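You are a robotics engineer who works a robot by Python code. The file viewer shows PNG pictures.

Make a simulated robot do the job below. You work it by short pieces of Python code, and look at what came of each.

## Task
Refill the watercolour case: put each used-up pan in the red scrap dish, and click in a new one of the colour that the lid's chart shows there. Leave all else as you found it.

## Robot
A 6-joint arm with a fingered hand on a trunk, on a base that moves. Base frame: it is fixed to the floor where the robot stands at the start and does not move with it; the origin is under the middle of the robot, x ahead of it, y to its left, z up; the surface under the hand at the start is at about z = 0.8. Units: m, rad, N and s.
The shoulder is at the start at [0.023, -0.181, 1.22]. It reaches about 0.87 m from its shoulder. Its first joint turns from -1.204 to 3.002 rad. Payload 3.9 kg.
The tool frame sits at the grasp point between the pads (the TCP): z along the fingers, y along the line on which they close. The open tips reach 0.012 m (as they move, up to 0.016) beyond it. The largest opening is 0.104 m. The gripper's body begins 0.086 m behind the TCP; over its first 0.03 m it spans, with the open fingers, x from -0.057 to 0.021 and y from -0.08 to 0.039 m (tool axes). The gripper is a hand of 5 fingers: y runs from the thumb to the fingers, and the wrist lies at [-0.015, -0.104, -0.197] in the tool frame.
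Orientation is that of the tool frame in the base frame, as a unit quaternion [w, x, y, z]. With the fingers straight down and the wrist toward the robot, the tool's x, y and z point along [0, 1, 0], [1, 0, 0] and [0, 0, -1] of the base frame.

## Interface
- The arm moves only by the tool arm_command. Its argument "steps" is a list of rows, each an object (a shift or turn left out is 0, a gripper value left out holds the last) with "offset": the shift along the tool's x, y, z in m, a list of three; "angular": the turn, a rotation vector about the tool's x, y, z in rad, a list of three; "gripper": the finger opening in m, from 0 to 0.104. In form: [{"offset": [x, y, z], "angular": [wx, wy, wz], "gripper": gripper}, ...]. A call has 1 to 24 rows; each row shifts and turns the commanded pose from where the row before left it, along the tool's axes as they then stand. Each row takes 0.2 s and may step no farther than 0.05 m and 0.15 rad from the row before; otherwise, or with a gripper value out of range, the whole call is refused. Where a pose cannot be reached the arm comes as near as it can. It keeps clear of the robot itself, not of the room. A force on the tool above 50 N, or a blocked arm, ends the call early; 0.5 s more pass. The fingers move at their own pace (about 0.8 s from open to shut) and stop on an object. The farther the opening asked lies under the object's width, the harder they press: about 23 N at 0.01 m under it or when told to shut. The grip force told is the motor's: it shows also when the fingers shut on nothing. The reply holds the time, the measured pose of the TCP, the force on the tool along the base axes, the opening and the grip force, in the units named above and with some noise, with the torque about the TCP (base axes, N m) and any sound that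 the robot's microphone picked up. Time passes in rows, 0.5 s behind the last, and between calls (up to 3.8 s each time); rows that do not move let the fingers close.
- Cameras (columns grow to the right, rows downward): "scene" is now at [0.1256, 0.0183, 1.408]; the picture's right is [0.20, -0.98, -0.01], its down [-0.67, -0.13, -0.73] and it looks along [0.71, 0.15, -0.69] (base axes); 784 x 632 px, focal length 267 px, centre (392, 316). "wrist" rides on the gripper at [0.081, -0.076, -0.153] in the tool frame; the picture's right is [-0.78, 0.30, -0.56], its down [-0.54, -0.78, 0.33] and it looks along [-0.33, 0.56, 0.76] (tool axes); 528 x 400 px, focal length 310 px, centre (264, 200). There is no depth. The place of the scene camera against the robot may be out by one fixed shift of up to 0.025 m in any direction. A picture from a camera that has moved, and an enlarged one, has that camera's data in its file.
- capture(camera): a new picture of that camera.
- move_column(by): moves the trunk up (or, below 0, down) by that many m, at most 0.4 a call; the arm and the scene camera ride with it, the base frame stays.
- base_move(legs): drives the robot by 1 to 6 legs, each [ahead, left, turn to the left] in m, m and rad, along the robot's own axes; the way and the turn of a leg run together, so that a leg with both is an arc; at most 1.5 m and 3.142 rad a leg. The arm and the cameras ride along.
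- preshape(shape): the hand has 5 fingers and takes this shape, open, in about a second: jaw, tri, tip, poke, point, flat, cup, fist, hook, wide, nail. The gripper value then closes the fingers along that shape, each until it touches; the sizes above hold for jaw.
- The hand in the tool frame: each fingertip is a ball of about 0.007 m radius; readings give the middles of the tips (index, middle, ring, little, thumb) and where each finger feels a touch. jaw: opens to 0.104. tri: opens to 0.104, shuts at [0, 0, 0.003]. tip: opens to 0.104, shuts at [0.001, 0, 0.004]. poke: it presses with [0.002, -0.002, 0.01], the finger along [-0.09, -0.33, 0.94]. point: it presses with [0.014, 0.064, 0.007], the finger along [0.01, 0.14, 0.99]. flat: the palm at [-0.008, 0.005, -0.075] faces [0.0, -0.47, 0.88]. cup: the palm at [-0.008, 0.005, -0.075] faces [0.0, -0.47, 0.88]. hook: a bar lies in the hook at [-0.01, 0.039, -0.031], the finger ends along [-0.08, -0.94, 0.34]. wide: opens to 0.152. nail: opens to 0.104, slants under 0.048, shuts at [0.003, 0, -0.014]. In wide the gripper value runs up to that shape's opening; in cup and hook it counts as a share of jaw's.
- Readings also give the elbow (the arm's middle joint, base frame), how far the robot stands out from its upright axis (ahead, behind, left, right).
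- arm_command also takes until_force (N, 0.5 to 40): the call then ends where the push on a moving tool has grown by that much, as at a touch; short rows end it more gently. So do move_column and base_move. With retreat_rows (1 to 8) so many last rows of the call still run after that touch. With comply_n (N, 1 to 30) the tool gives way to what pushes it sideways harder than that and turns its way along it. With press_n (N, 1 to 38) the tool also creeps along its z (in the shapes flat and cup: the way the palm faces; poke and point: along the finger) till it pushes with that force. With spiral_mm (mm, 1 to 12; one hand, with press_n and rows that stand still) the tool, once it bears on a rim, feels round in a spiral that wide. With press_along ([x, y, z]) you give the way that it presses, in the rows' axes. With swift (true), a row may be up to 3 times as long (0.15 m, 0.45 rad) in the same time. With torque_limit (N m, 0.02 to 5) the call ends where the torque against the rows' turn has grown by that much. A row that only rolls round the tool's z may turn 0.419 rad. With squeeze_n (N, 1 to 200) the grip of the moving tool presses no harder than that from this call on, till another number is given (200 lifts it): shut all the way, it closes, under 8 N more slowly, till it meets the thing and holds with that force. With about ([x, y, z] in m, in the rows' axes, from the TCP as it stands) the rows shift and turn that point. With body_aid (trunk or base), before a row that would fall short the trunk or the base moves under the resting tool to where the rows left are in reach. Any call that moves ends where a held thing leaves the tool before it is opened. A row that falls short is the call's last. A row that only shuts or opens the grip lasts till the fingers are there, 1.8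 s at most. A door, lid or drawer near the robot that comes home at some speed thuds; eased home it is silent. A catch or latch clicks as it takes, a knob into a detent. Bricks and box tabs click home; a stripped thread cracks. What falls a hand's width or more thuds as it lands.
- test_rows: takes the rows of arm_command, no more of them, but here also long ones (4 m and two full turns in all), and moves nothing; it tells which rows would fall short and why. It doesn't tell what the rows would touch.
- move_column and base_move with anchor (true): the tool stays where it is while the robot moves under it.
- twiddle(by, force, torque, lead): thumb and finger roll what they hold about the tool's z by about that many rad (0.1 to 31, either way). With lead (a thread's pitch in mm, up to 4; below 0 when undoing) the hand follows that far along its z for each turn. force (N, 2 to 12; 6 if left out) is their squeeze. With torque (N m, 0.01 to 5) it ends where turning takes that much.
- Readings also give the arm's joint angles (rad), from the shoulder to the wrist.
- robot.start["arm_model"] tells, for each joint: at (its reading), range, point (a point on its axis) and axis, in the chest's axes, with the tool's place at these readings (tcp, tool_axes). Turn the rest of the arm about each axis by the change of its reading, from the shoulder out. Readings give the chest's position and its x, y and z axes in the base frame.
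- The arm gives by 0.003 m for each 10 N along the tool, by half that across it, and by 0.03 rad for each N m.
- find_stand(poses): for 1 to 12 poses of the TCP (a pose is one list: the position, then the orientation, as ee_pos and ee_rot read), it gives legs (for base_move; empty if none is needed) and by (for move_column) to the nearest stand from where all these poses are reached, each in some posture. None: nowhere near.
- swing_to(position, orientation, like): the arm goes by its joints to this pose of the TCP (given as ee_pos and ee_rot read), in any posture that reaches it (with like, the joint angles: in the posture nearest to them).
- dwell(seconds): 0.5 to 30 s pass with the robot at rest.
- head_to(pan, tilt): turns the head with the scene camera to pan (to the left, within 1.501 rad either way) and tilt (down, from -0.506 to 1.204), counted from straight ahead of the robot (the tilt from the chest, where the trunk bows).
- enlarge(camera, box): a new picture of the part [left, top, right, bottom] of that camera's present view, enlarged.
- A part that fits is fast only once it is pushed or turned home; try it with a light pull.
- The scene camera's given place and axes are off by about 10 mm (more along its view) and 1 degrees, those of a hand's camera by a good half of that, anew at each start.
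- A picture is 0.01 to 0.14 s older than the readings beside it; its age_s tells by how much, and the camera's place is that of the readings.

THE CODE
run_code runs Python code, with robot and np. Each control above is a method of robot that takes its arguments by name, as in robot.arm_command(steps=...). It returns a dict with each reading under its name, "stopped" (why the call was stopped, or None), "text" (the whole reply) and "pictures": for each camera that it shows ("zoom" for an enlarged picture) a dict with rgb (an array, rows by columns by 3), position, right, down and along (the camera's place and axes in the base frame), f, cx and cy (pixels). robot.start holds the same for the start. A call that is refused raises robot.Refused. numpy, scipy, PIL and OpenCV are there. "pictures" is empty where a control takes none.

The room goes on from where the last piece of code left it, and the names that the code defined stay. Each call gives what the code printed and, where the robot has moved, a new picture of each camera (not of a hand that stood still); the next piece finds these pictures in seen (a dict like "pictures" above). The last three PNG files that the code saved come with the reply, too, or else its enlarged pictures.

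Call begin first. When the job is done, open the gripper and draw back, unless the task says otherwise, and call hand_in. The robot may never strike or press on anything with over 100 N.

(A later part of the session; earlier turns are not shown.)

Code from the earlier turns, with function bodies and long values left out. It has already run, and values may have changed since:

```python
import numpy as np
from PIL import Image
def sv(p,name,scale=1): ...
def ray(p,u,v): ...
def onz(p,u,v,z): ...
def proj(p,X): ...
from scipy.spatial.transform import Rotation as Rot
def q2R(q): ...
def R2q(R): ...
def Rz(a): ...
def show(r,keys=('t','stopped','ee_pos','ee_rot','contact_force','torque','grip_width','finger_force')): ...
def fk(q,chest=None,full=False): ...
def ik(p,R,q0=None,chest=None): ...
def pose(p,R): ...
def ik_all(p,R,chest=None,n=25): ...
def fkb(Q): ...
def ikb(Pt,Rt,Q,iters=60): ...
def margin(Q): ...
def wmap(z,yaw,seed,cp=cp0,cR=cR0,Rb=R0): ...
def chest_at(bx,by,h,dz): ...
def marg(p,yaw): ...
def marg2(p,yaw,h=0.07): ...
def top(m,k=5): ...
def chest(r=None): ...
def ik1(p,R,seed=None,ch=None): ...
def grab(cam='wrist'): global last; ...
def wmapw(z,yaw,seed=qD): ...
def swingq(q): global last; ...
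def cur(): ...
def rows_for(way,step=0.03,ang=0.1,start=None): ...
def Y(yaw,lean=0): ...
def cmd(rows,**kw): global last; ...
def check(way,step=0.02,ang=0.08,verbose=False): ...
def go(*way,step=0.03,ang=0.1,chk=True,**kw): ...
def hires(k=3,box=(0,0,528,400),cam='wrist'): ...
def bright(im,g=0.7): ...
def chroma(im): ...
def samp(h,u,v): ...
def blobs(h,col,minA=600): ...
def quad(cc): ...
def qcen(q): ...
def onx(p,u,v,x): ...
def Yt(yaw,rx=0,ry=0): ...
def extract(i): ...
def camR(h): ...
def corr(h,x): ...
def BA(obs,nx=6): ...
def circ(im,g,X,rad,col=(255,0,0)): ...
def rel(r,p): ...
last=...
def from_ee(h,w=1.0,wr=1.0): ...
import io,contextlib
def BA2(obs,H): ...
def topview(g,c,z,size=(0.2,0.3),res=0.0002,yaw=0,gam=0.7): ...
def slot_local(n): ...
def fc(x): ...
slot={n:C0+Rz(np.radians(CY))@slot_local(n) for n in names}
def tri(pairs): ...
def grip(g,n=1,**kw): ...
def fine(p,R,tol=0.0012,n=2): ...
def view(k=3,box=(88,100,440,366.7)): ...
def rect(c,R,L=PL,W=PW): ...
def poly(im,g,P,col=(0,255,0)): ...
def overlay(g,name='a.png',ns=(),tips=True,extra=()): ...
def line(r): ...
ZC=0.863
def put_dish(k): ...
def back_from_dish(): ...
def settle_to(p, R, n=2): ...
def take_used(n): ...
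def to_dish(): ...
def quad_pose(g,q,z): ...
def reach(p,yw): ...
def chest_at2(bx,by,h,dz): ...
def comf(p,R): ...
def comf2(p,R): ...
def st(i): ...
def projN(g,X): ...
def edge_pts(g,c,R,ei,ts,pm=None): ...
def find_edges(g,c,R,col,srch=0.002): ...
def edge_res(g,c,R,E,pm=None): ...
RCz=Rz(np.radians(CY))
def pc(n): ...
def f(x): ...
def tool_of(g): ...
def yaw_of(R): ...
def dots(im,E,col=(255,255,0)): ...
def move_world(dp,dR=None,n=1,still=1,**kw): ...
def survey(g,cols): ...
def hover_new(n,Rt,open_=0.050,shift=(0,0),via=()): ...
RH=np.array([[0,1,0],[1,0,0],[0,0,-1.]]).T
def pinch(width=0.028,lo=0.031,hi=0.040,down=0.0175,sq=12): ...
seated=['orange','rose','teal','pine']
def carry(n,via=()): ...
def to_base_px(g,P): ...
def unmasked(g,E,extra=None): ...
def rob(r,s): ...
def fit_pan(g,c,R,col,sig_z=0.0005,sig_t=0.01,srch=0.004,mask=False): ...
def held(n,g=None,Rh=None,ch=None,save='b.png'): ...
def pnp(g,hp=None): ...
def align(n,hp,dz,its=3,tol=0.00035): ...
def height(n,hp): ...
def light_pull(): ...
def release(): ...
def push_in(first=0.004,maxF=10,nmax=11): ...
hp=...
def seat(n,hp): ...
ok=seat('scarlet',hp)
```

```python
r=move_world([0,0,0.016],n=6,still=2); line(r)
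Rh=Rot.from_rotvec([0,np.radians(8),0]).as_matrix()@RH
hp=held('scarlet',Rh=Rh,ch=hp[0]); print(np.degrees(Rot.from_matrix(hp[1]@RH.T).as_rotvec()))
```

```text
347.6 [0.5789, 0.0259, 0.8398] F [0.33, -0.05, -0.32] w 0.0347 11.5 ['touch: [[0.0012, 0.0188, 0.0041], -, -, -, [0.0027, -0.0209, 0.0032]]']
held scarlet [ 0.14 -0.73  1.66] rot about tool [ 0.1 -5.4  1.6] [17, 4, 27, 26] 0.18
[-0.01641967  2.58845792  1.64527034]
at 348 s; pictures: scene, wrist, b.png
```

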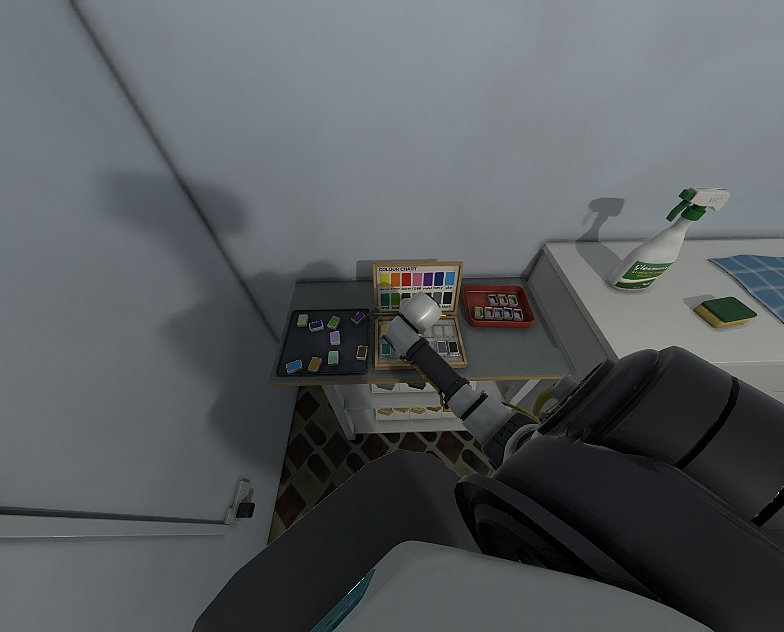

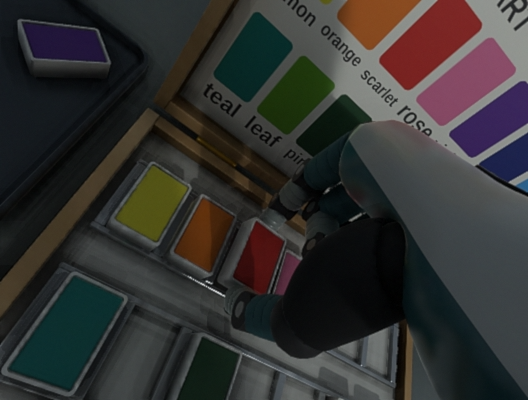

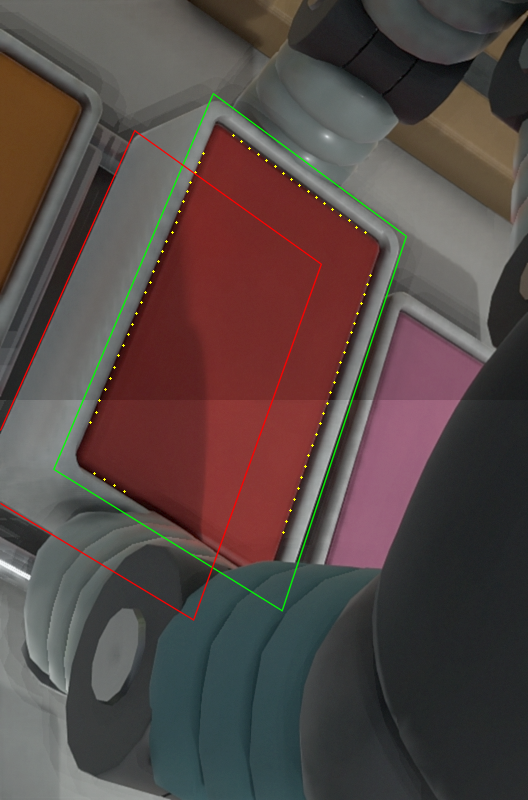

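```python
def look(n,hp,quiet=True):
    with contextlib.redirect_stdout(io.StringIO()):
        g,Es=pnp(view(3,(0,133.3,352,400)),hp)
    pt,Rt=tool_of(g); ft=fit_pan(g,pt+Rt@hp[0],Rt@hp[1],n,sig_z=0.0004,sig_t=0.05,srch=0.002,mask=True)
    c,R,E,sd=ft
    Rw=RCz if R[:,0]@RCz[:,0]>0 else RCz@Rz(np.pi)
    return dict(g=g,Es=Es,pt=pt,Rt=Rt,c=c,R=R,E=E,dR=Rw@R.T,top=c-pc(n),bot=c-0.013*R[:,2]-pc(n)+[0,0,0.013],hp=(Rt.T@(c-pt),Rt.T@R))
def draw(L,n,name='a.png'):
    g=L['g']; im=bright(g['rgb']).copy(); c,R=L['c'],L['R']
    for E in L['Es'].values(): dots(im,E)
    dots(im,L['E']); poly(im,g,rect(c-R[:,2]*0.013,R),(255,0,0)); poly(im,g,rect(np.r_[slot[n][:2],0.819],RCz),(0,255,255))
    Image.fromarray(im).save(name)
def rep(L,tag=''): print('  ',tag,'bottom',(RCz.T@L['bot']*1000).round(2),'rot',(-RCz.T@np.degrees(Rot.from_matrix(L['dR']).as_rotvec())).round(1))
def align(n,hp,dz,its=6,tol=0.00035):
    for it in range(its+1):
        L=look(n,hp); rep(L,'align'); ang=np.degrees(Rot.from_matrix(L['dR']).as_rotvec())
        if it==its or (np.linalg.norm(L['bot'][:2])<tol and abs(L['bot'][2]-dz)<0.001 and np.abs(ang).max()<0.8): break
        big=np.abs(ang).max()>0.6
        dR=L['dR'] if big else np.eye(3)
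        b=L['c']-0.013*L['R'][:,2]; want=pc(n)+[0,0,dz-0.013]
        dp=want-(L['pt']+dR@(b-L['pt']))
        if np.linalg.norm(dp)<0.0015 and not big: dp*=0.7
        move_world(dp,dR,n=max(1,int(np.ceil(np.linalg.norm(dp)/0.005)),int(np.ceil(np.linalg.norm(ang)/4))),still=2)
    draw(L,n); return L
def push_in(n,hp,maxF=9,nmax=14):
    clicked=False; lat=np.zeros(3)
    for i in range(nmax):
        r=move_world(lat+[0,0,-0.001],still=3); line(r); Fm=np.array(r['mean force'])
        if 'snap' in r['text'] or 'click' in r['text']: clicked=True
        if Fm[2]>maxF or (clicked and Fm[2]>3): break
        lat=np.zeros(3)
        if not clicked:
            L=look(n,hp); rep(L,'push')
            lat[:2]=-0.6*L['bot'][:2]
            if np.linalg.norm(Fm[:2])>0.7: lat[:2]+=0.0003*Fm[:2]
            if np.linalg.norm(lat)>0.0008: lat*=0.0008/np.linalg.norm(lat)
            if abs((RCz.T@np.degrees(Rot.from_matrix(L['dR']).as_rotvec()))[0])>5: print('rolled'); break
    return clicked
L=align('scarlet',hp,0.0055)
ck=push_in('scarlet',L['hp']); print('snap',ck); L=look('scarlet',L['hp']); rep(L,'end'); draw(L,'scarlet')
```

```text
align bottom [-0.54  1.63 10.73] rot [ 2.2 -0.4 -1.4]
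   align bottom [ 0.2  -0.58  5.75] rot [-0.1  0.3  1.3]
   align bottom [ 0.22 -0.27  5.51] rot [-0.  -0.1 -0. ]
350.7 [0.5793, 0.0239, 0.8342] F [0.06, -0.07, 0.3] w 0.0347 11.9 ['touch: [[0.0009, 0.0194, 0.0044], -, -, -, [0.0011, -0.0212, 0.0028]]']
   push bottom [-0.32 -0.05  4.13] rot [ 0.  -0.2 -0. ]
351.6 [0.5806, 0.0242, 0.834] F [-0.09, -0.04, -0.3] w 0.0347 11.4 ['touch: [[0.0009, 0.019, 0.0035], -, -, -, [0.0008, -0.0205, 0.0032]]']
   push bottom [0.29 0.3  3.59] rot [-0.  -0.2 -0. ]
352.5 [0.5787, 0.024, 0.832] F [-0.11, -0.28, 0.01] w 0.0347 11.6 ['touch: [[0.0014, 0.0182, 0.0049], -, -, -, [0.0015, -0.021, 0.0038]]']
   push bottom [-0.07 -0.35  2.08] rot [-0.  -0.2 -0. ]
353.4 [0.5787, 0.024, 0.832] F [0.15, 0.32, -0.06] w 0.0347 12.1 ['touch: [[0.0007, 0.019, 0.0033], -, -, -, [0.0014, -0.0221, 0.0029]]']
   push bottom [-0.12 -0.3   2.09] rot [-0.  -0.1 -0. ]
354.3 [0.5802, 0.0245, 0.8304] F [0.13, -0.06, -0.4] w 0.0347 12.1 ['touch: [[0.0003, 0.0195, 0.0045], -, -, -, [0.0009, -0.0219, 0.0027]]']
   push bottom [ 0.55 -0.29  0.59] rot [-0.6 -0.2  0.1]
355.2 [0.5797, 0.0247, 0.8299] F [0.26, -0.94, 0.39] w 0.0347 12.0 ['touch: [[0.0006, 0.0196, 0.0044], -, -, -, [0.001, -0.0208, 0.0026]]']
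   push bottom [ 0.17 -0.3   0.08] rot [-1.  -0.2  0. ]
356.1 [0.5797, 0.0246, 0.829] F [0.78, -1.27, 2.24] w 0.0347 12.0 ['touch: [[0.0007, 0.019, 0.0046], -, -, -, [0.0005, -0.0196, 0.0027]]']
   push bottom [ 0.02 -0.3  -0.39] rot [-1.1 -0.4  0.1]
357.0 [0.58, 0.0247, 0.8288] F [0.34, -1.55, 3.51] w 0.0347 12.7 ['touch: [[0.0001, 0.0191, 0.0054], -, -, -, [0.0008, -0.0207, 0.0027]]']
   push bottom [ 0.25 -0.32 -0.63] rot [-1.2 -0.4  0.1]
357.9 [0.5809, 0.024, 0.8284] F [-0.2, 0.22, 5.06] w 0.0348 12.2 ['touch: [[0.0009, 0.0197, 0.0045], -, -, -, [0.0009, -0.0212, 0.0035]]']
   push bottom [ 0.64 -0.38 -0.96] rot [-1.1 -0.3  0.2]
358.8 [0.5807, 0.0241, 0.8284] F [0.41, -0.73, 5.29] w 0.0345 12.2 ['touch: [[0.0003, 0.0189, 0.0056], -, -, -, [0.0006, -0.0208, 0.0038]]']
   push bottom [ 0.57 -0.34 -0.92] rot [-1.1 -0.3  0.1]
359.7 [0.5806, 0.0241, 0.8283] F [0.62, -1.56, 6.64] w 0.0345 12.2 ['touch: [[-0.0001, 0.0195, 0.0049], -, -, -, [0.0, -0.0207, 0.0025]]', 'heard: snap']
snap True
   end bottom [ 0.49 -0.84 -1.  ] rot [-1.2 -0.3  0.2]
at 360 s; pictures: scene, wrist, a.png
```

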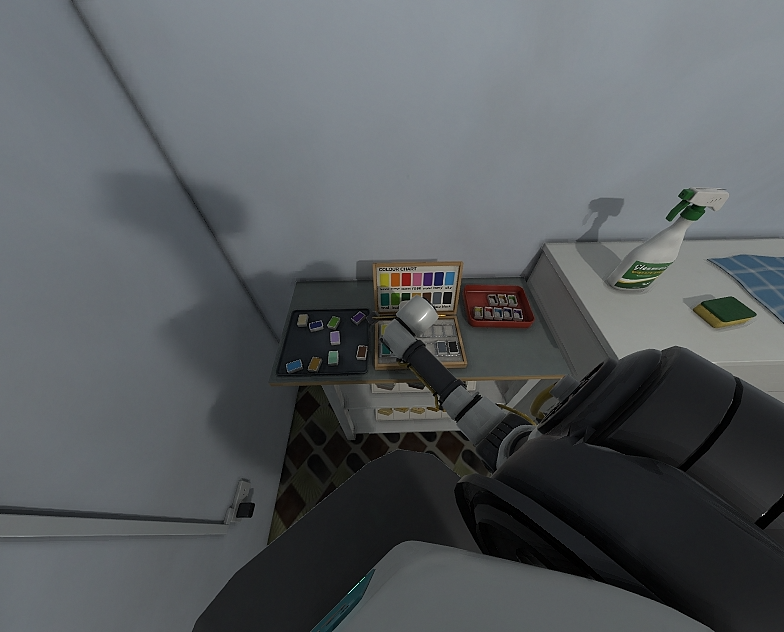

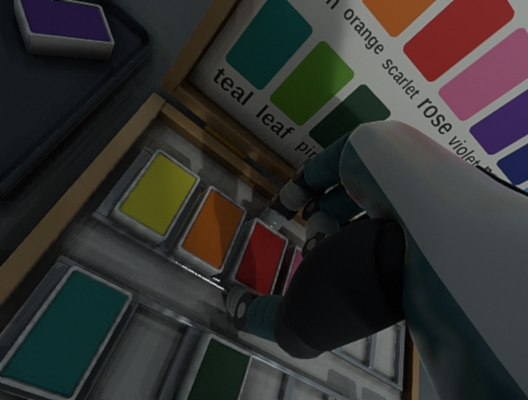

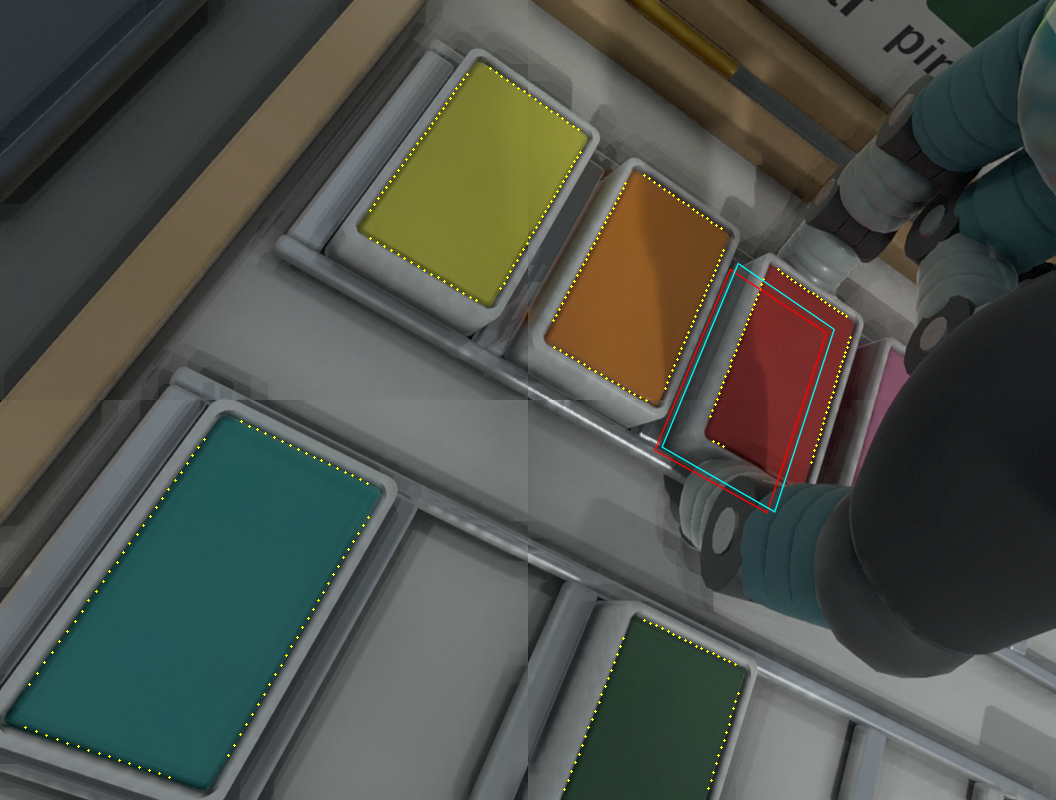

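```python
def after(n):
    with contextlib.redirect_stdout(io.StringIO()): g,Es=pnp(view(3,(0,133.3,352,400)))
    ft=fit_pan(g,pc(n),RCz,n,sig_z=0.002,sig_t=0.05,srch=0.002,mask=True)
    print('seated',n,(RCz.T@(ft[0]-pc(n))*1000).round(2),np.degrees(Rot.from_matrix(RCz.T@ft[1]).as_rotvec()).round(1))
    overlay(g,'b.png',ns=[n],tips=False)
ok=light_pull(); print(ok)
if ok: release(); after('scarlet'); seated.append('scarlet')
```

```text
360.8 [0.5804, 0.0243, 0.8285] F [1.13, -2.59, 3.99] w 0.0345 12.0 ['touch: [[-0.0001, 0.02, 0.0052], -, -, -, [0.0, -0.0216, 0.0036]]']
361.9 [0.5805, 0.0251, 0.8296] F [1.65, -1.37, 1.59] w 0.0345 11.8 ['touch: [[-0.0001, 0.0198, 0.0047], -, -, -, [0.0003, -0.0214, 0.0022]]']
363.0 [0.5805, 0.0251, 0.8296] F [1.81, -1.46, 1.85] w 0.0345 12.0 ['touch: [[0.0002, 0.0196, 0.0051], -, -, -, [-0.0001, -0.0209, 0.0033]]']
364.1 [0.5804, 0.0248, 0.8298] F [2.28, -1.77, -0.09] w 0.0346 11.7 ['touch: [[-0.001, 0.02, 0.0047], -, -, -, [0.0007, -0.0205, 0.0039]]']
365.2 [0.5804, 0.0248, 0.8298] F [2.18, -2.22, -0.32] w 0.0346 12.2 ['touch: [[-0.0001, 0.0204, 0.0048], -, -, -, [0.0009, -0.0211, 0.0035]]']
366.3 [0.5803, 0.0249, 0.8299] F [2.54, -2.62, -1.91] w 0.0346 11.8 ['touch: [[0.0003, 0.0201, 0.0055], -, -, -, [0.0005, -0.0206, 0.0032]]']
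367.0 [0.5793, 0.0248, 0.8294] F [3.48, -2.03, -1.16] w 0.0346 11.9 ['touch: [[-0.0001, 0.0203, 0.0049], -, -, -, [0.001, -0.0192, 0.0031]]']
True
369.0 [0.5789, 0.0251, 0.8299] F [0.87, -0.67, -0.31] w 0.0471 0.1 []
370.7 [0.579, 0.0254, 0.8633] F [-0.5, -1.9, -0.4] w 0.0471 0.0 []
seated scarlet [-0.16  0.07  0.24] [-0.5  0.2  0. ]
at 371 s; pictures: scene, wrist, b.png
```

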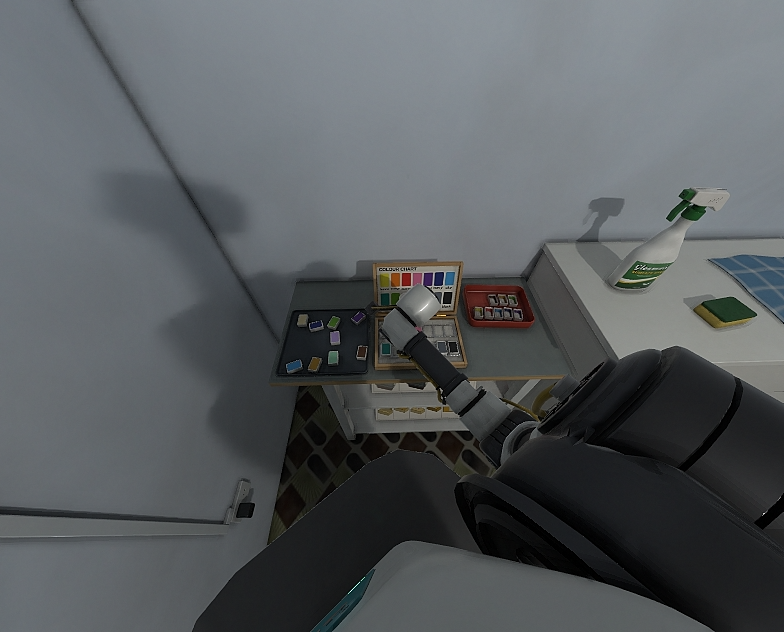

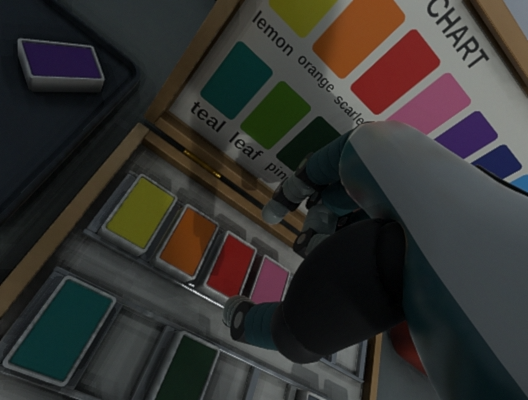

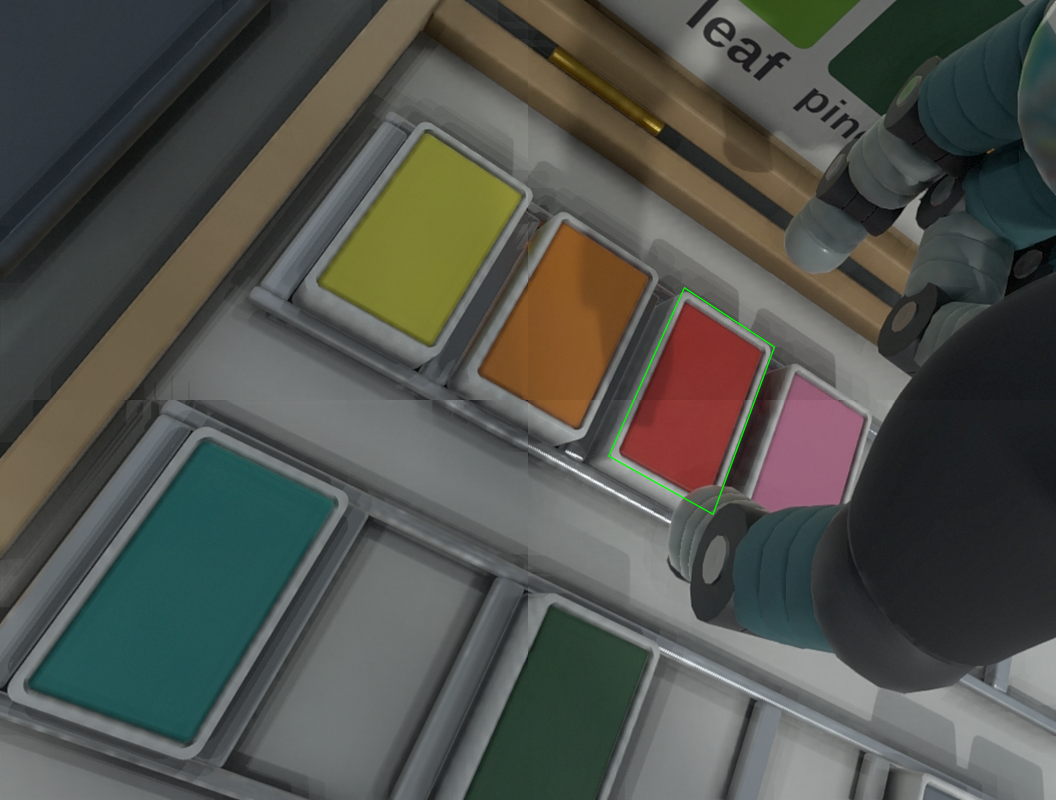

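```python
def path_ok(way):
    rows=rows_for(way,0.03,0.1)
    if len(rows)>24: rows=rows_for(way,0.05,0.15)
    if len(rows)>24: rows=rows_for(way,0.08,0.3)
    t=robot.test_rows(steps=rows)['text'].splitlines()[0]
    if not t.startswith('every row'): print(t); return False
    return True
_go=go
def go(*way,**kw):
    if not path_ok(way): raise RuntimeError('path refused by test')
    kw['chk']=False; return _go(*way,**kw)
BIAS=RCz@np.array([0.0002,-0.0004,-0.0004])
_look=look
def look(n,hp):
    L=_look(n,hp); L['bot']=L['bot']-BIAS; L['c']=L['c']; return L
def align(n,hp,dz,its=6,tol=0.00035):
    for it in range(its+1):
        L=look(n,hp); rep(L,'align'); ang=np.degrees(Rot.from_matrix(L['dR']).as_rotvec())
        if it==its or (np.linalg.norm(L['bot'][:2])<tol and abs(L['bot'][2]-dz)<0.001 and np.abs(ang).max()<0.8): break
        big=np.abs(ang).max()>0.6
        dR=L['dR'] if big else np.eye(3)
        b=L['c']-0.013*L['R'][:,2]; want=pc(n)+[0,0,dz-0.013]+BIAS
        dp=want-(L['pt']+dR@(b-L['pt']))
        if np.linalg.norm(dp)<0.0015 and not big: dp*=0.7
        move_world(dp,dR,n=max(1,int(np.ceil(np.linalg.norm(dp)/0.005)),int(np.ceil(np.linalg.norm(ang)/4))),still=2)
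    draw(L,n); return L
ft=hover_new('leaf',Y(-16.7),0.047,(0,0.001),via=[((0.575,0.16,ZC),Y(4))]); print(last['fingertips'],last['joint angles'])
```

```text
off by [ 2.4 -0.5 -2.1] mm [-0.2  0.4 -0.3]
  off by [ 1.4 -0.   2.8] mm [ 0.5 -0.5  0.3]
leaf pan [0.6082 0.2533 0.8173] -16.5 87 0.1 corr [ 0.2 -0.3 -2.2] [-0.4  0.6 -0. ]
leaf pan [0.607  0.2531 0.8168] -16.7 86 0.1 corr [ 0.6  0.8 -0. ] [ 0.1  0.  -0.2]
leaf pan [0.6075 0.2537 0.8169] -16.6 84 0.1 corr [ 0.3 -0.4 -0.3] [ 0.1 -0.1  0.2]
[[0.0005, 0.0306, 0.0043], [-0.008, -0.0046, -0.0476], [-0.0255, -0.0071, -0.0553], [-0.0367, -0.0084, -0.0622], [0.0002, -0.0316, 0.0031]] [0.62, -0.136, 0.0, 0.754, -0.744, -1.133, 1.292]
at 376 s; pictures: scene, wrist, a.png
```

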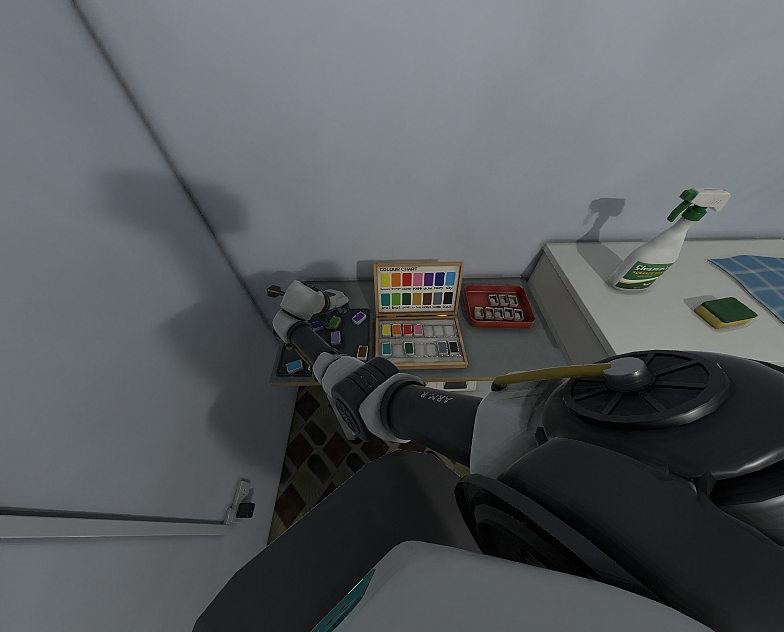

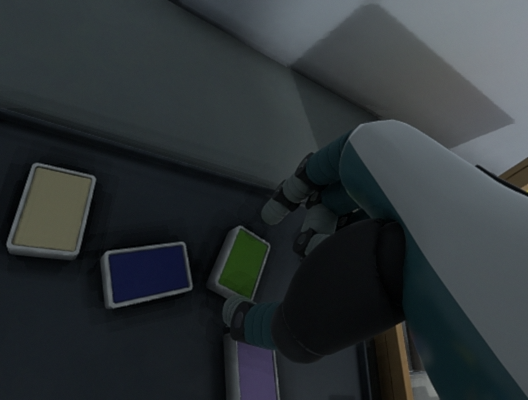

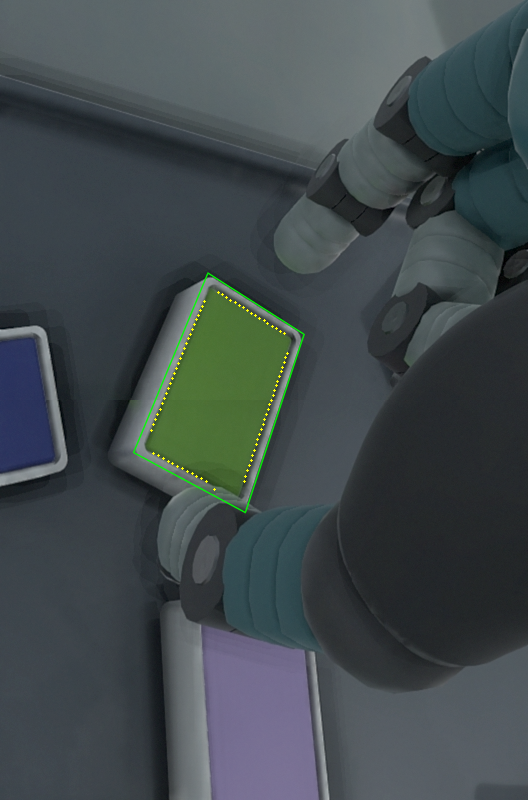

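```python
def insert(n):
    hp=held(n,save=None); L=align(n,hp,0.017,its=1); L=align(n,hp,0.0055)
    ck=push_in(n,L['hp']); print('snap',ck); L=look(n,L['hp']); rep(L,'end'); draw(L,n)
    if not ck: return False
    ok=light_pull(); print('holds',ok)
    if ok: release(); after(n); seated.append(n)
    return ok
ok=pinch(); print(ok)
if ok:
    hp=held('leaf',save=None)
    carry('leaf',via=[((0.575,0.16,ZC),Y(4))]); ok=insert('leaf')
```

```text
377.8 [0.6076, 0.2532, 0.819] F [-0.1, -0.3, 0.2] w 0.0471 0.1 []
379.5 [0.6075, 0.2533, 0.8191] F [0.03, -0.17, 0.17] w 0.0354 12.1 ['touch: [[0.0004, 0.0192, 0.0037], -, -, -, [0.0009, -0.0211, 0.0034]]']
381.5 [0.6076, 0.2518, 0.8626] F [0.0, -0.8, -0.1] w 0.0354 11.8 ['touch: [[0.0002, 0.0193, 0.0036], -, -, -, [0.0008, -0.0212, 0.0027]]']
True
held leaf [ 0.44 -0.96  2.13] rot about tool [ 0.4  1.1 -0.2] [17, 4, 27, 26] 0.31
  off by [-1.8  1.2 -1.5] mm [ 0.2 -0.2 -0.4]
385.4 [0.5089, 0.0527, 0.8485] F [-0.5, 0.1, 0.3] w 0.0352 12.1 ['touch: [[0.0002, 0.0198, 0.0044], -, -, -, [0.0008, -0.0209, 0.0028]]']
held leaf [ 0.4  -1.04  2.16] rot about tool [ 0.2  1.3 -0.3] [17, 4, 27, 26] 0.52
   align bottom [-2.99  2.23 19.14] rot [ 0.6 -0.1 -0.4]
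   align bottom [ 1.01 -0.06 17.36] rot [-0.3 -0.1  0.2]
   align bottom [ 0.99 -0.05 17.37] rot [-0.3 -0.1  0.2]
   align bottom [-0.34  0.38  5.33] rot [-0.3 -0.1  0.1]
   align bottom [ 0.11 -0.48  4.94] rot [-0.3 -0.2  0.1]
   align bottom [-0.45 -0.34  5.61] rot [-0.3 -0.2  0.1]
   align bottom [0.76 0.66 5.87] rot [ 0.  -0.2 -1.1]
   align bottom [-0.42  0.32  5.14] rot [ 0.2 -0.2 -1. ]
   align bottom [ 0.76 -0.4   5.57] rot [-0.3  0.5  1.1]
392.1 [0.5122, 0.0504, 0.8356] F [0.02, -0.07, -0.04] w 0.0349 12.0 ['touch: [[-0.0004, 0.0183, 0.0034], -, -, -, [0.0015, -0.0213, 0.0026]]']
   push bottom [ 0.16 -0.36  5.14] rot [-0.4  0.3  1.1]
393.0 [0.5117, 0.0507, 0.8347] F [-0.13, 0.32, -0.59] w 0.0349 11.7 ['touch: [[0.0004, 0.0181, 0.0037], -, -, -, [0.0019, -0.0211, 0.0037]]']
   push bottom [0.   0.02 3.29] rot [-0.4  0.3  1.2]
393.9 [0.5125, 0.051, 0.8328] F [-1.15, 0.37, 0.53] w 0.0345 11.6 ['touch: [[0.0002, 0.0186, 0.0041], -, -, -, [0.0007, -0.0208, 0.0029]]']
   push bottom [ 0.21 -0.06  2.32] rot [-1.7  0.3  1. ]
394.8 [0.5115, 0.0504, 0.8326] F [0.25, 1.5, 1.7] w 0.0348 11.7 ['touch: [[-0.0002, 0.0191, 0.004], -, -, -, [0.0014, -0.0213, 0.0029]]']
   push bottom [ 0.12 -0.12  1.73] rot [-2.4  0.8  0.8]
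395.7 [0.5127, 0.051, 0.8306] F [0.57, 0.86, 0.59] w 0.0348 12.1 ['touch: [[-0.0004, 0.0192, 0.0044], -, -, -, [0.0011, -0.021, 0.0035]]']
   push bottom [-0.32  0.24  0.22] rot [0.1 0.4 1.1]
396.6 [0.5129, 0.0514, 0.8302] F [-0.96, 0.42, 1.97] w 0.0346 12.1 ['touch: [[0.0001, 0.0187, 0.0041], -, -, -, [0.0013, -0.0203, 0.0025]]', 'heard: snap']
397.5 [0.5129, 0.0514, 0.8302] F [-0.63, 0.5, 2.3] w 0.0346 11.7 ['touch: [[0.0004, 0.019, 0.0047], -, -, -, [0.0004, -0.0219, 0.0035]]']
398.4 [0.5117, 0.0508, 0.8307] F [-1.52, 0.15, 4.38] w 0.0346 12.2 ['touch: [[-0.0001, 0.0189, 0.0034], -, -, -, [0.0011, -0.0205, 0.0025]]']
snap True
   end bottom [ 0.1  -0.02 -0.28] rot [-0.5  0.   1.3]
399.5 [0.5115, 0.0508, 0.8309] F [-0.25, 0.2, 2.93] w 0.0346 12.5 ['touch: [[-0.0007, 0.0187, 0.0042], -, -, -, [0.0001, -0.0203, 0.003]]']
400.6 [0.5116, 0.0508, 0.8311] F [-1.02, 0.06, 1.32] w 0.0342 12.1 ['touch: [[0.0001, 0.0199, 0.0042], -, -, -, [-0.0002, -0.0206, 0.0028]]']
401.7 [0.511, 0.0526, 0.8311] F [-0.91, -0.34, -0.4] w 0.0343 11.5 ['touch: [[0.0, 0.019, 0.0043], -, -, -, [0.0001, -0.0216, 0.0031]]']
402.8 [0.5111, 0.0526, 0.8311] F [-1.06, -0.5, -1.41] w 0.0342 11.8 ['touch: [[-0.0003, 0.0193, 0.0043], -, -, -, [-0.0003, -0.0218, 0.0027]]']
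403.5 [0.5111, 0.0526, 0.8311] F [-1.18, -1.02, -1.42] w 0.0342 11.6 ['touch: [[-0.0006, 0.0197, 0.0043], -, -, -, [0.0001, -0.0215, 0.003]]']
holds True
405.1 [0.5114, 0.0527, 0.8315] F [-0.31, -0.09, -0.51] w 0.0472 0.1 []
406.8 [0.5119, 0.0508, 0.864] F [0.1, -0.9, -0.8] w 0.0472 0.1 []
seated leaf [0.01 0.03 0.03] [-0.3 -0.1  1.3]
at 407 s; pictures: scene, wrist, a.png, b.png
```

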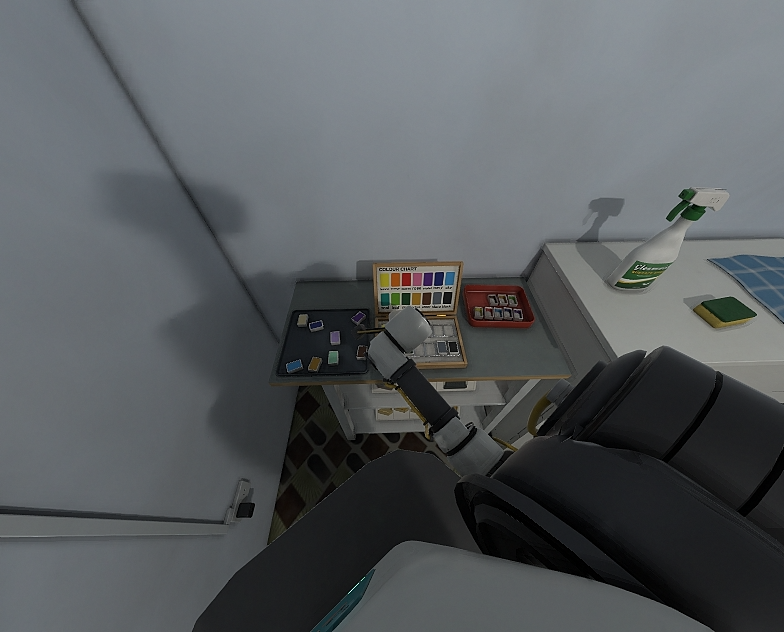

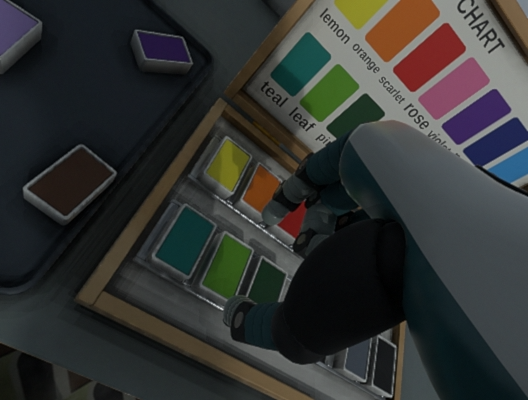

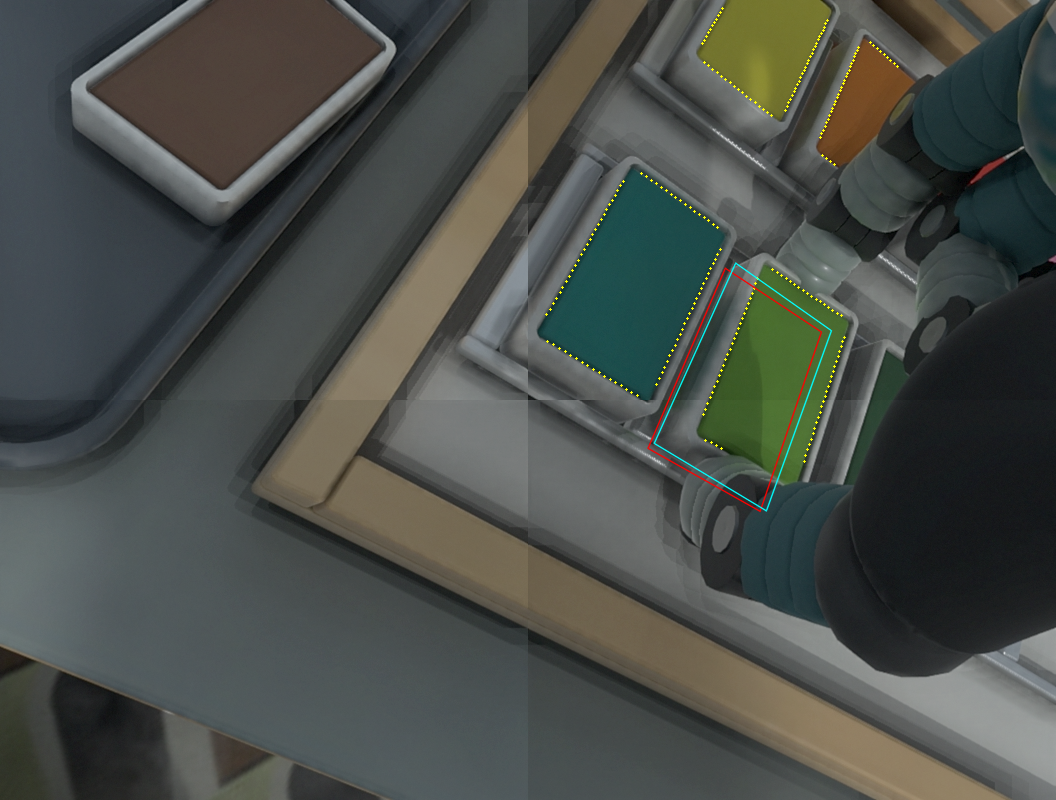

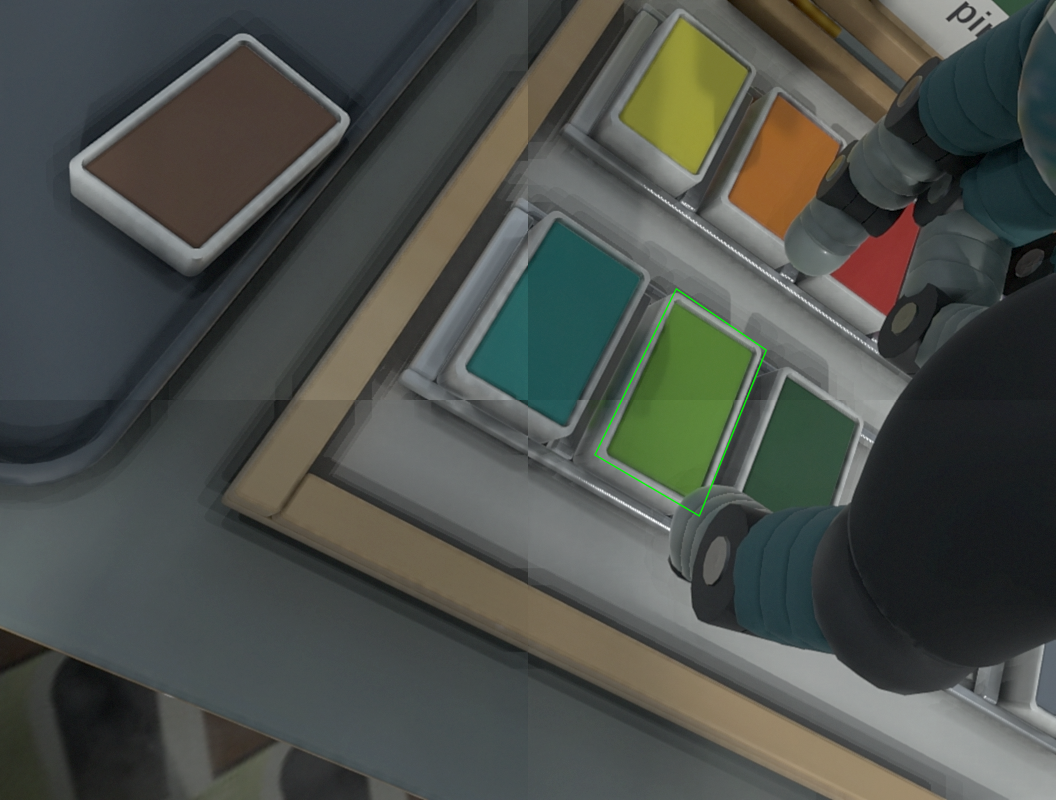

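```python
def align(n,hp,dz,its=6,tol=0.0004):
    for it in range(its+1):
        L=look(n,hp); rep(L,'align'); rv=Rot.from_matrix(L['dR']).as_rotvec(); ang=np.degrees(rv)
        if it==its or (np.linalg.norm(L['bot'][:2])<tol and abs(L['bot'][2]-dz)<0.001 and np.abs(ang).max()<0.9): break
        big=np.abs(ang).max()>0.8
        dR=Rot.from_rotvec(rv*(0.5 if np.abs(ang).max()<2 else 0.8)).as_matrix() if big else np.eye(3)
        b=L['c']-0.013*L['R'][:,2]; want=pc(n)+[0,0,dz-0.013]+BIAS
        dp=want-(L['pt']+dR@(b-L['pt']))
        if np.linalg.norm(dp)<0.0015: dp*=0.55
        move_world(dp,dR,n=max(1,int(np.ceil(np.linalg.norm(dp)/0.005)),int(np.ceil(np.linalg.norm(ang)/4))),still=2)
    draw(L,n); return L
ft=hover_new('sky',Y(115.2),0.047,(0,-0.001),via=[((0.52,0.16,ZC),Y(55))]); print(last['fingertips'],last['joint angles'])
```

```text
off by [-0.2  1.3  2.4] mm [ 0.4 -0.3  0.1]
sky pan [0.4501 0.3357 0.8173] -64.7 86 0.1 corr [-1.3  0.4  0.3] [ 0.2  0.1 -0.1]
sky pan [0.4501 0.3356 0.8175] -64.6 86 0.14 corr [ 0.7 -0.1  0.2] [0.2 0.  0. ]
sky pan [0.4501 0.3356 0.8175] -64.7 85 0.13 corr [ 0.7  0.1 -0. ] [ 0.2 -0.  -0.1]
[[-0.0004, 0.0292, 0.0041], [-0.0084, -0.0036, -0.0471], [-0.0253, -0.0068, -0.0551], [-0.0369, -0.0074, -0.0622], [0.0001, -0.0318, 0.0027]] [0.543, -0.122, 0.0, 1.124, 0.506, -1.47, -1.267]
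at 415 s; pictures: scene, wrist, a.png
```

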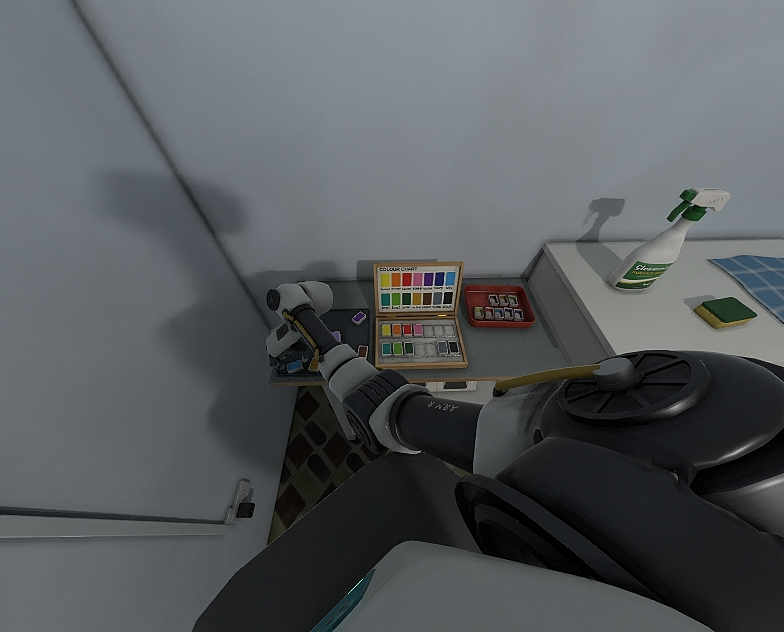

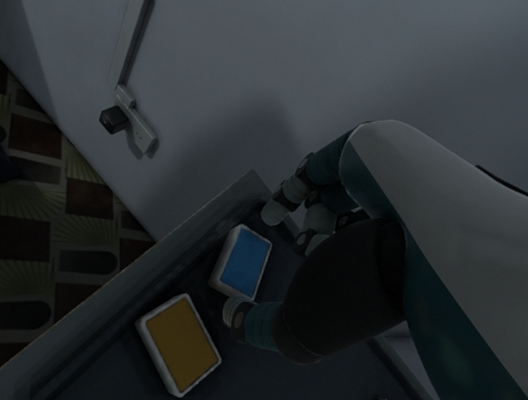

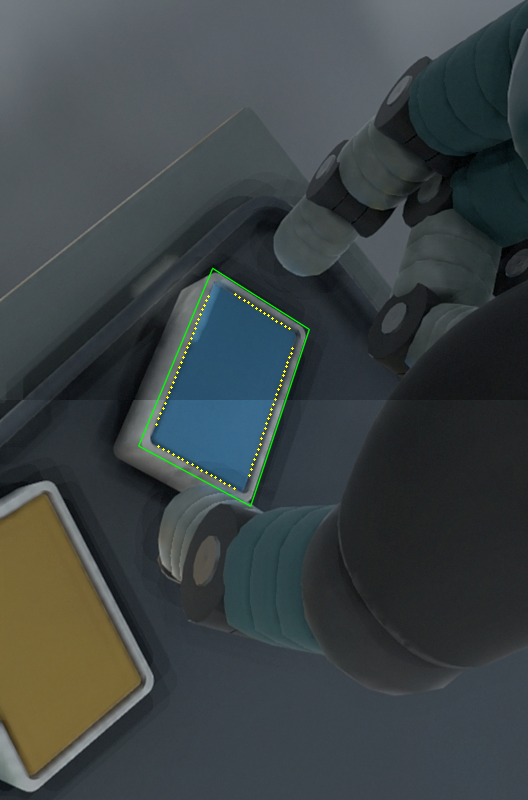

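```python
ok=pinch(); print(ok)
if ok:
    hp=held('sky',save=None)
    carry('sky',via=[((0.52,0.16,ZC),Y(55)),((0.56,0.0,ZC),Y(10))]); ok=insert('sky')
```

```text
416.0 [0.4507, 0.3326, 0.8175] F [0.3, 0.8, 0.3] w 0.0472 0.1 []
417.8 [0.4506, 0.3326, 0.8177] F [-0.03, 0.27, 0.11] w 0.0331 12.6 ['touch: [[-0.0005, 0.0199, 0.0048], -, -, -, [-0.0004, -0.0196, 0.0036]]']
419.8 [0.4506, 0.3352, 0.8619] F [-0.5, 0.8, -1.1] w 0.0332 11.8 ['touch: [[-0.0008, 0.02, 0.0037], -, -, -, [0.0, -0.0201, 0.0027]]']
True
held sky [-1.08 -0.29  1.84] rot about tool [ 1.  -0.3 -0.5] [17, 3, 27, 26] 0.24
  off by [-2.7 -2.3  4.6] mm [-0.2 -0.  -0.4]
  off by [-0.1  1.6 -2.7] mm [-0.2  0.1  0.3]
426.4 [0.5875, -0.1019, 0.8473] F [1.0, 0.2, -0.4] w 0.0346 12.0 ['touch: [[0.0, 0.0188, 0.0047], -, -, -, [-0.0005, -0.0207, 0.003]]']
held sky [-1.51 -0.48  1.83] rot about tool [ 0.2 -0.4 -0.3] [17, 2, 27, 25] 0.16
   align bottom [-1.5  -0.06 16.94] rot [-1.1  0.1  0.5]
   align bottom [ 0.07  0.34 17.17] rot [-0.2  0.1 -0. ]
   align bottom [ 0.07  0.36 17.16] rot [-0.2  0.1 -0. ]
   align bottom [-0.4   0.42  5.39] rot [-0.2  0.2 -0.1]
   align bottom [-0.25  0.48  5.01] rot [-0.2  0.3 -0.1]
   align bottom [ 0.39 -0.44  5.81] rot [-0.1  0.2 -0. ]
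   align bottom [-0.33 -0.5   5.63] rot [-0.3  0.2  0. ]
   align bottom [0.16 0.36 5.82] rot [-0.2  0.2 -0. ]
432.1 [0.5881, -0.1012, 0.8355] F [-0.08, 0.12, -0.42] w 0.0346 12.2 ['touch: [[-0.0002, 0.019, 0.0036], -, -, -, [0.0003, -0.0209, 0.0033]]']
   push bottom [-0.12  0.45  5.02] rot [-0.2  0.4 -0.1]
433.0 [0.5886, -0.1029, 0.8344] F [0.03, -0.12, -0.01] w 0.0346 11.7 ['touch: [[-0.0001, 0.0188, 0.004], -, -, -, [0.0001, -0.0211, 0.0024]]']
   push bottom [ 0.53 -0.37  3.96] rot [-0.2  0.3 -0.1]
433.9 [0.588, -0.1029, 0.8333] F [-0.11, 0.2, -0.1] w 0.0346 12.1 ['touch: [[0.0002, 0.0188, 0.0037], -, -, -, [-0.0007, -0.0203, 0.0039]]']
   push bottom [-0.15 -0.29  2.59] rot [-0.3  0.2 -0.1]
434.8 [0.5883, -0.1028, 0.833] F [0.05, 0.38, 0.11] w 0.0346 11.7 ['touch: [[0.0006, 0.0191, 0.0039], -, -, -, [0.0002, -0.0201, 0.0032]]']
   push bottom [ 0.22 -0.23  2.34] rot [-0.6  0.1  0.1]
435.7 [0.5884, -0.1023, 0.8312] F [0.09, 0.57, -0.18] w 0.0344 12.1 ['touch: [[0.0001, 0.019, 0.0044], -, -, -, [0.0002, -0.0215, 0.0038]]']
   push bottom [-0.13  0.05  0.43] rot [ 0.1  0.4 -0.1]
436.6 [0.5885, -0.1023, 0.8313] F [-0.46, 0.19, -0.34] w 0.0344 12.0 ['touch: [[-0.0004, 0.0184, 0.004], -, -, -, [-0.0003, -0.021, 0.0031]]']
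   push bottom [-0.07  0.06  0.54] rot [ 0.3  0.4 -0.1]
437.5 [0.5874, -0.1032, 0.8297] F [0.26, 0.15, 0.67] w 0.0347 11.7 ['touch: [[0.0002, 0.0205, 0.0035], -, -, -, [-0.0005, -0.0203, 0.0031]]']
   push bottom [ 0.01 -0.03 -0.62] rot [-0.9  0.1  0. ]
438.4 [0.5875, -0.1028, 0.8295] F [0.3, -0.26, 3.07] w 0.0346 12.0 ['touch: [[-0.0001, 0.0202, 0.0048], -, -, -, [-0.0006, -0.0214, 0.0026]]', 'heard: snap']
snap True
   end bottom [ 0.37  0.24 -0.71] rot [-1.  -0.1  0. ]
439.5 [0.5876, -0.1027, 0.8297] F [0.01, 0.39, 1.18] w 0.0346 12.5 ['touch: [[-0.0004, 0.0205, 0.0036], -, -, -, [-0.001, -0.0214, 0.0031]]']
440.6 [0.5876, -0.1027, 0.8297] F [-0.28, 0.21, 1.69] w 0.0346 12.3 ['touch: [[-0.0003, 0.02, 0.0034], -, -, -, [0.0002, -0.0204, 0.0036]]']
441.7 [0.5877, -0.1028, 0.8299] F [-0.82, 0.3, -0.86] w 0.0348 11.7 ['touch: [[-0.0003, 0.0188, 0.0044], -, -, -, [-0.0009, -0.0208, 0.003]]']
442.8 [0.5877, -0.1028, 0.83] F [-1.1, 0.16, -1.54] w 0.0347 11.9 ['touch: [[0.0003, 0.0189, 0.0041], -, -, -, [0.0006, -0.0203, 0.0027]]']
443.5 [0.5878, -0.1028, 0.83] F [-1.13, -0.25, -1.98] w 0.0347 12.2 ['touch: [[0.0001, 0.019, 0.0039], -, -, -, [-0.0001, -0.0213, 0.0027]]']
holds True
445.1 [0.5873, -0.1027, 0.83] F [-0.26, 0.23, -0.29] w 0.0477 0.1 []
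446.8 [0.5882, -0.1016, 0.863] F [-0.9, 0.7, 0.3] w 0.0477 0.1 []
seated sky [-0.04  0.65  0.14] [-0.2  0.   0.1]
at 447 s; pictures: scene, wrist, a.png, b.png
```

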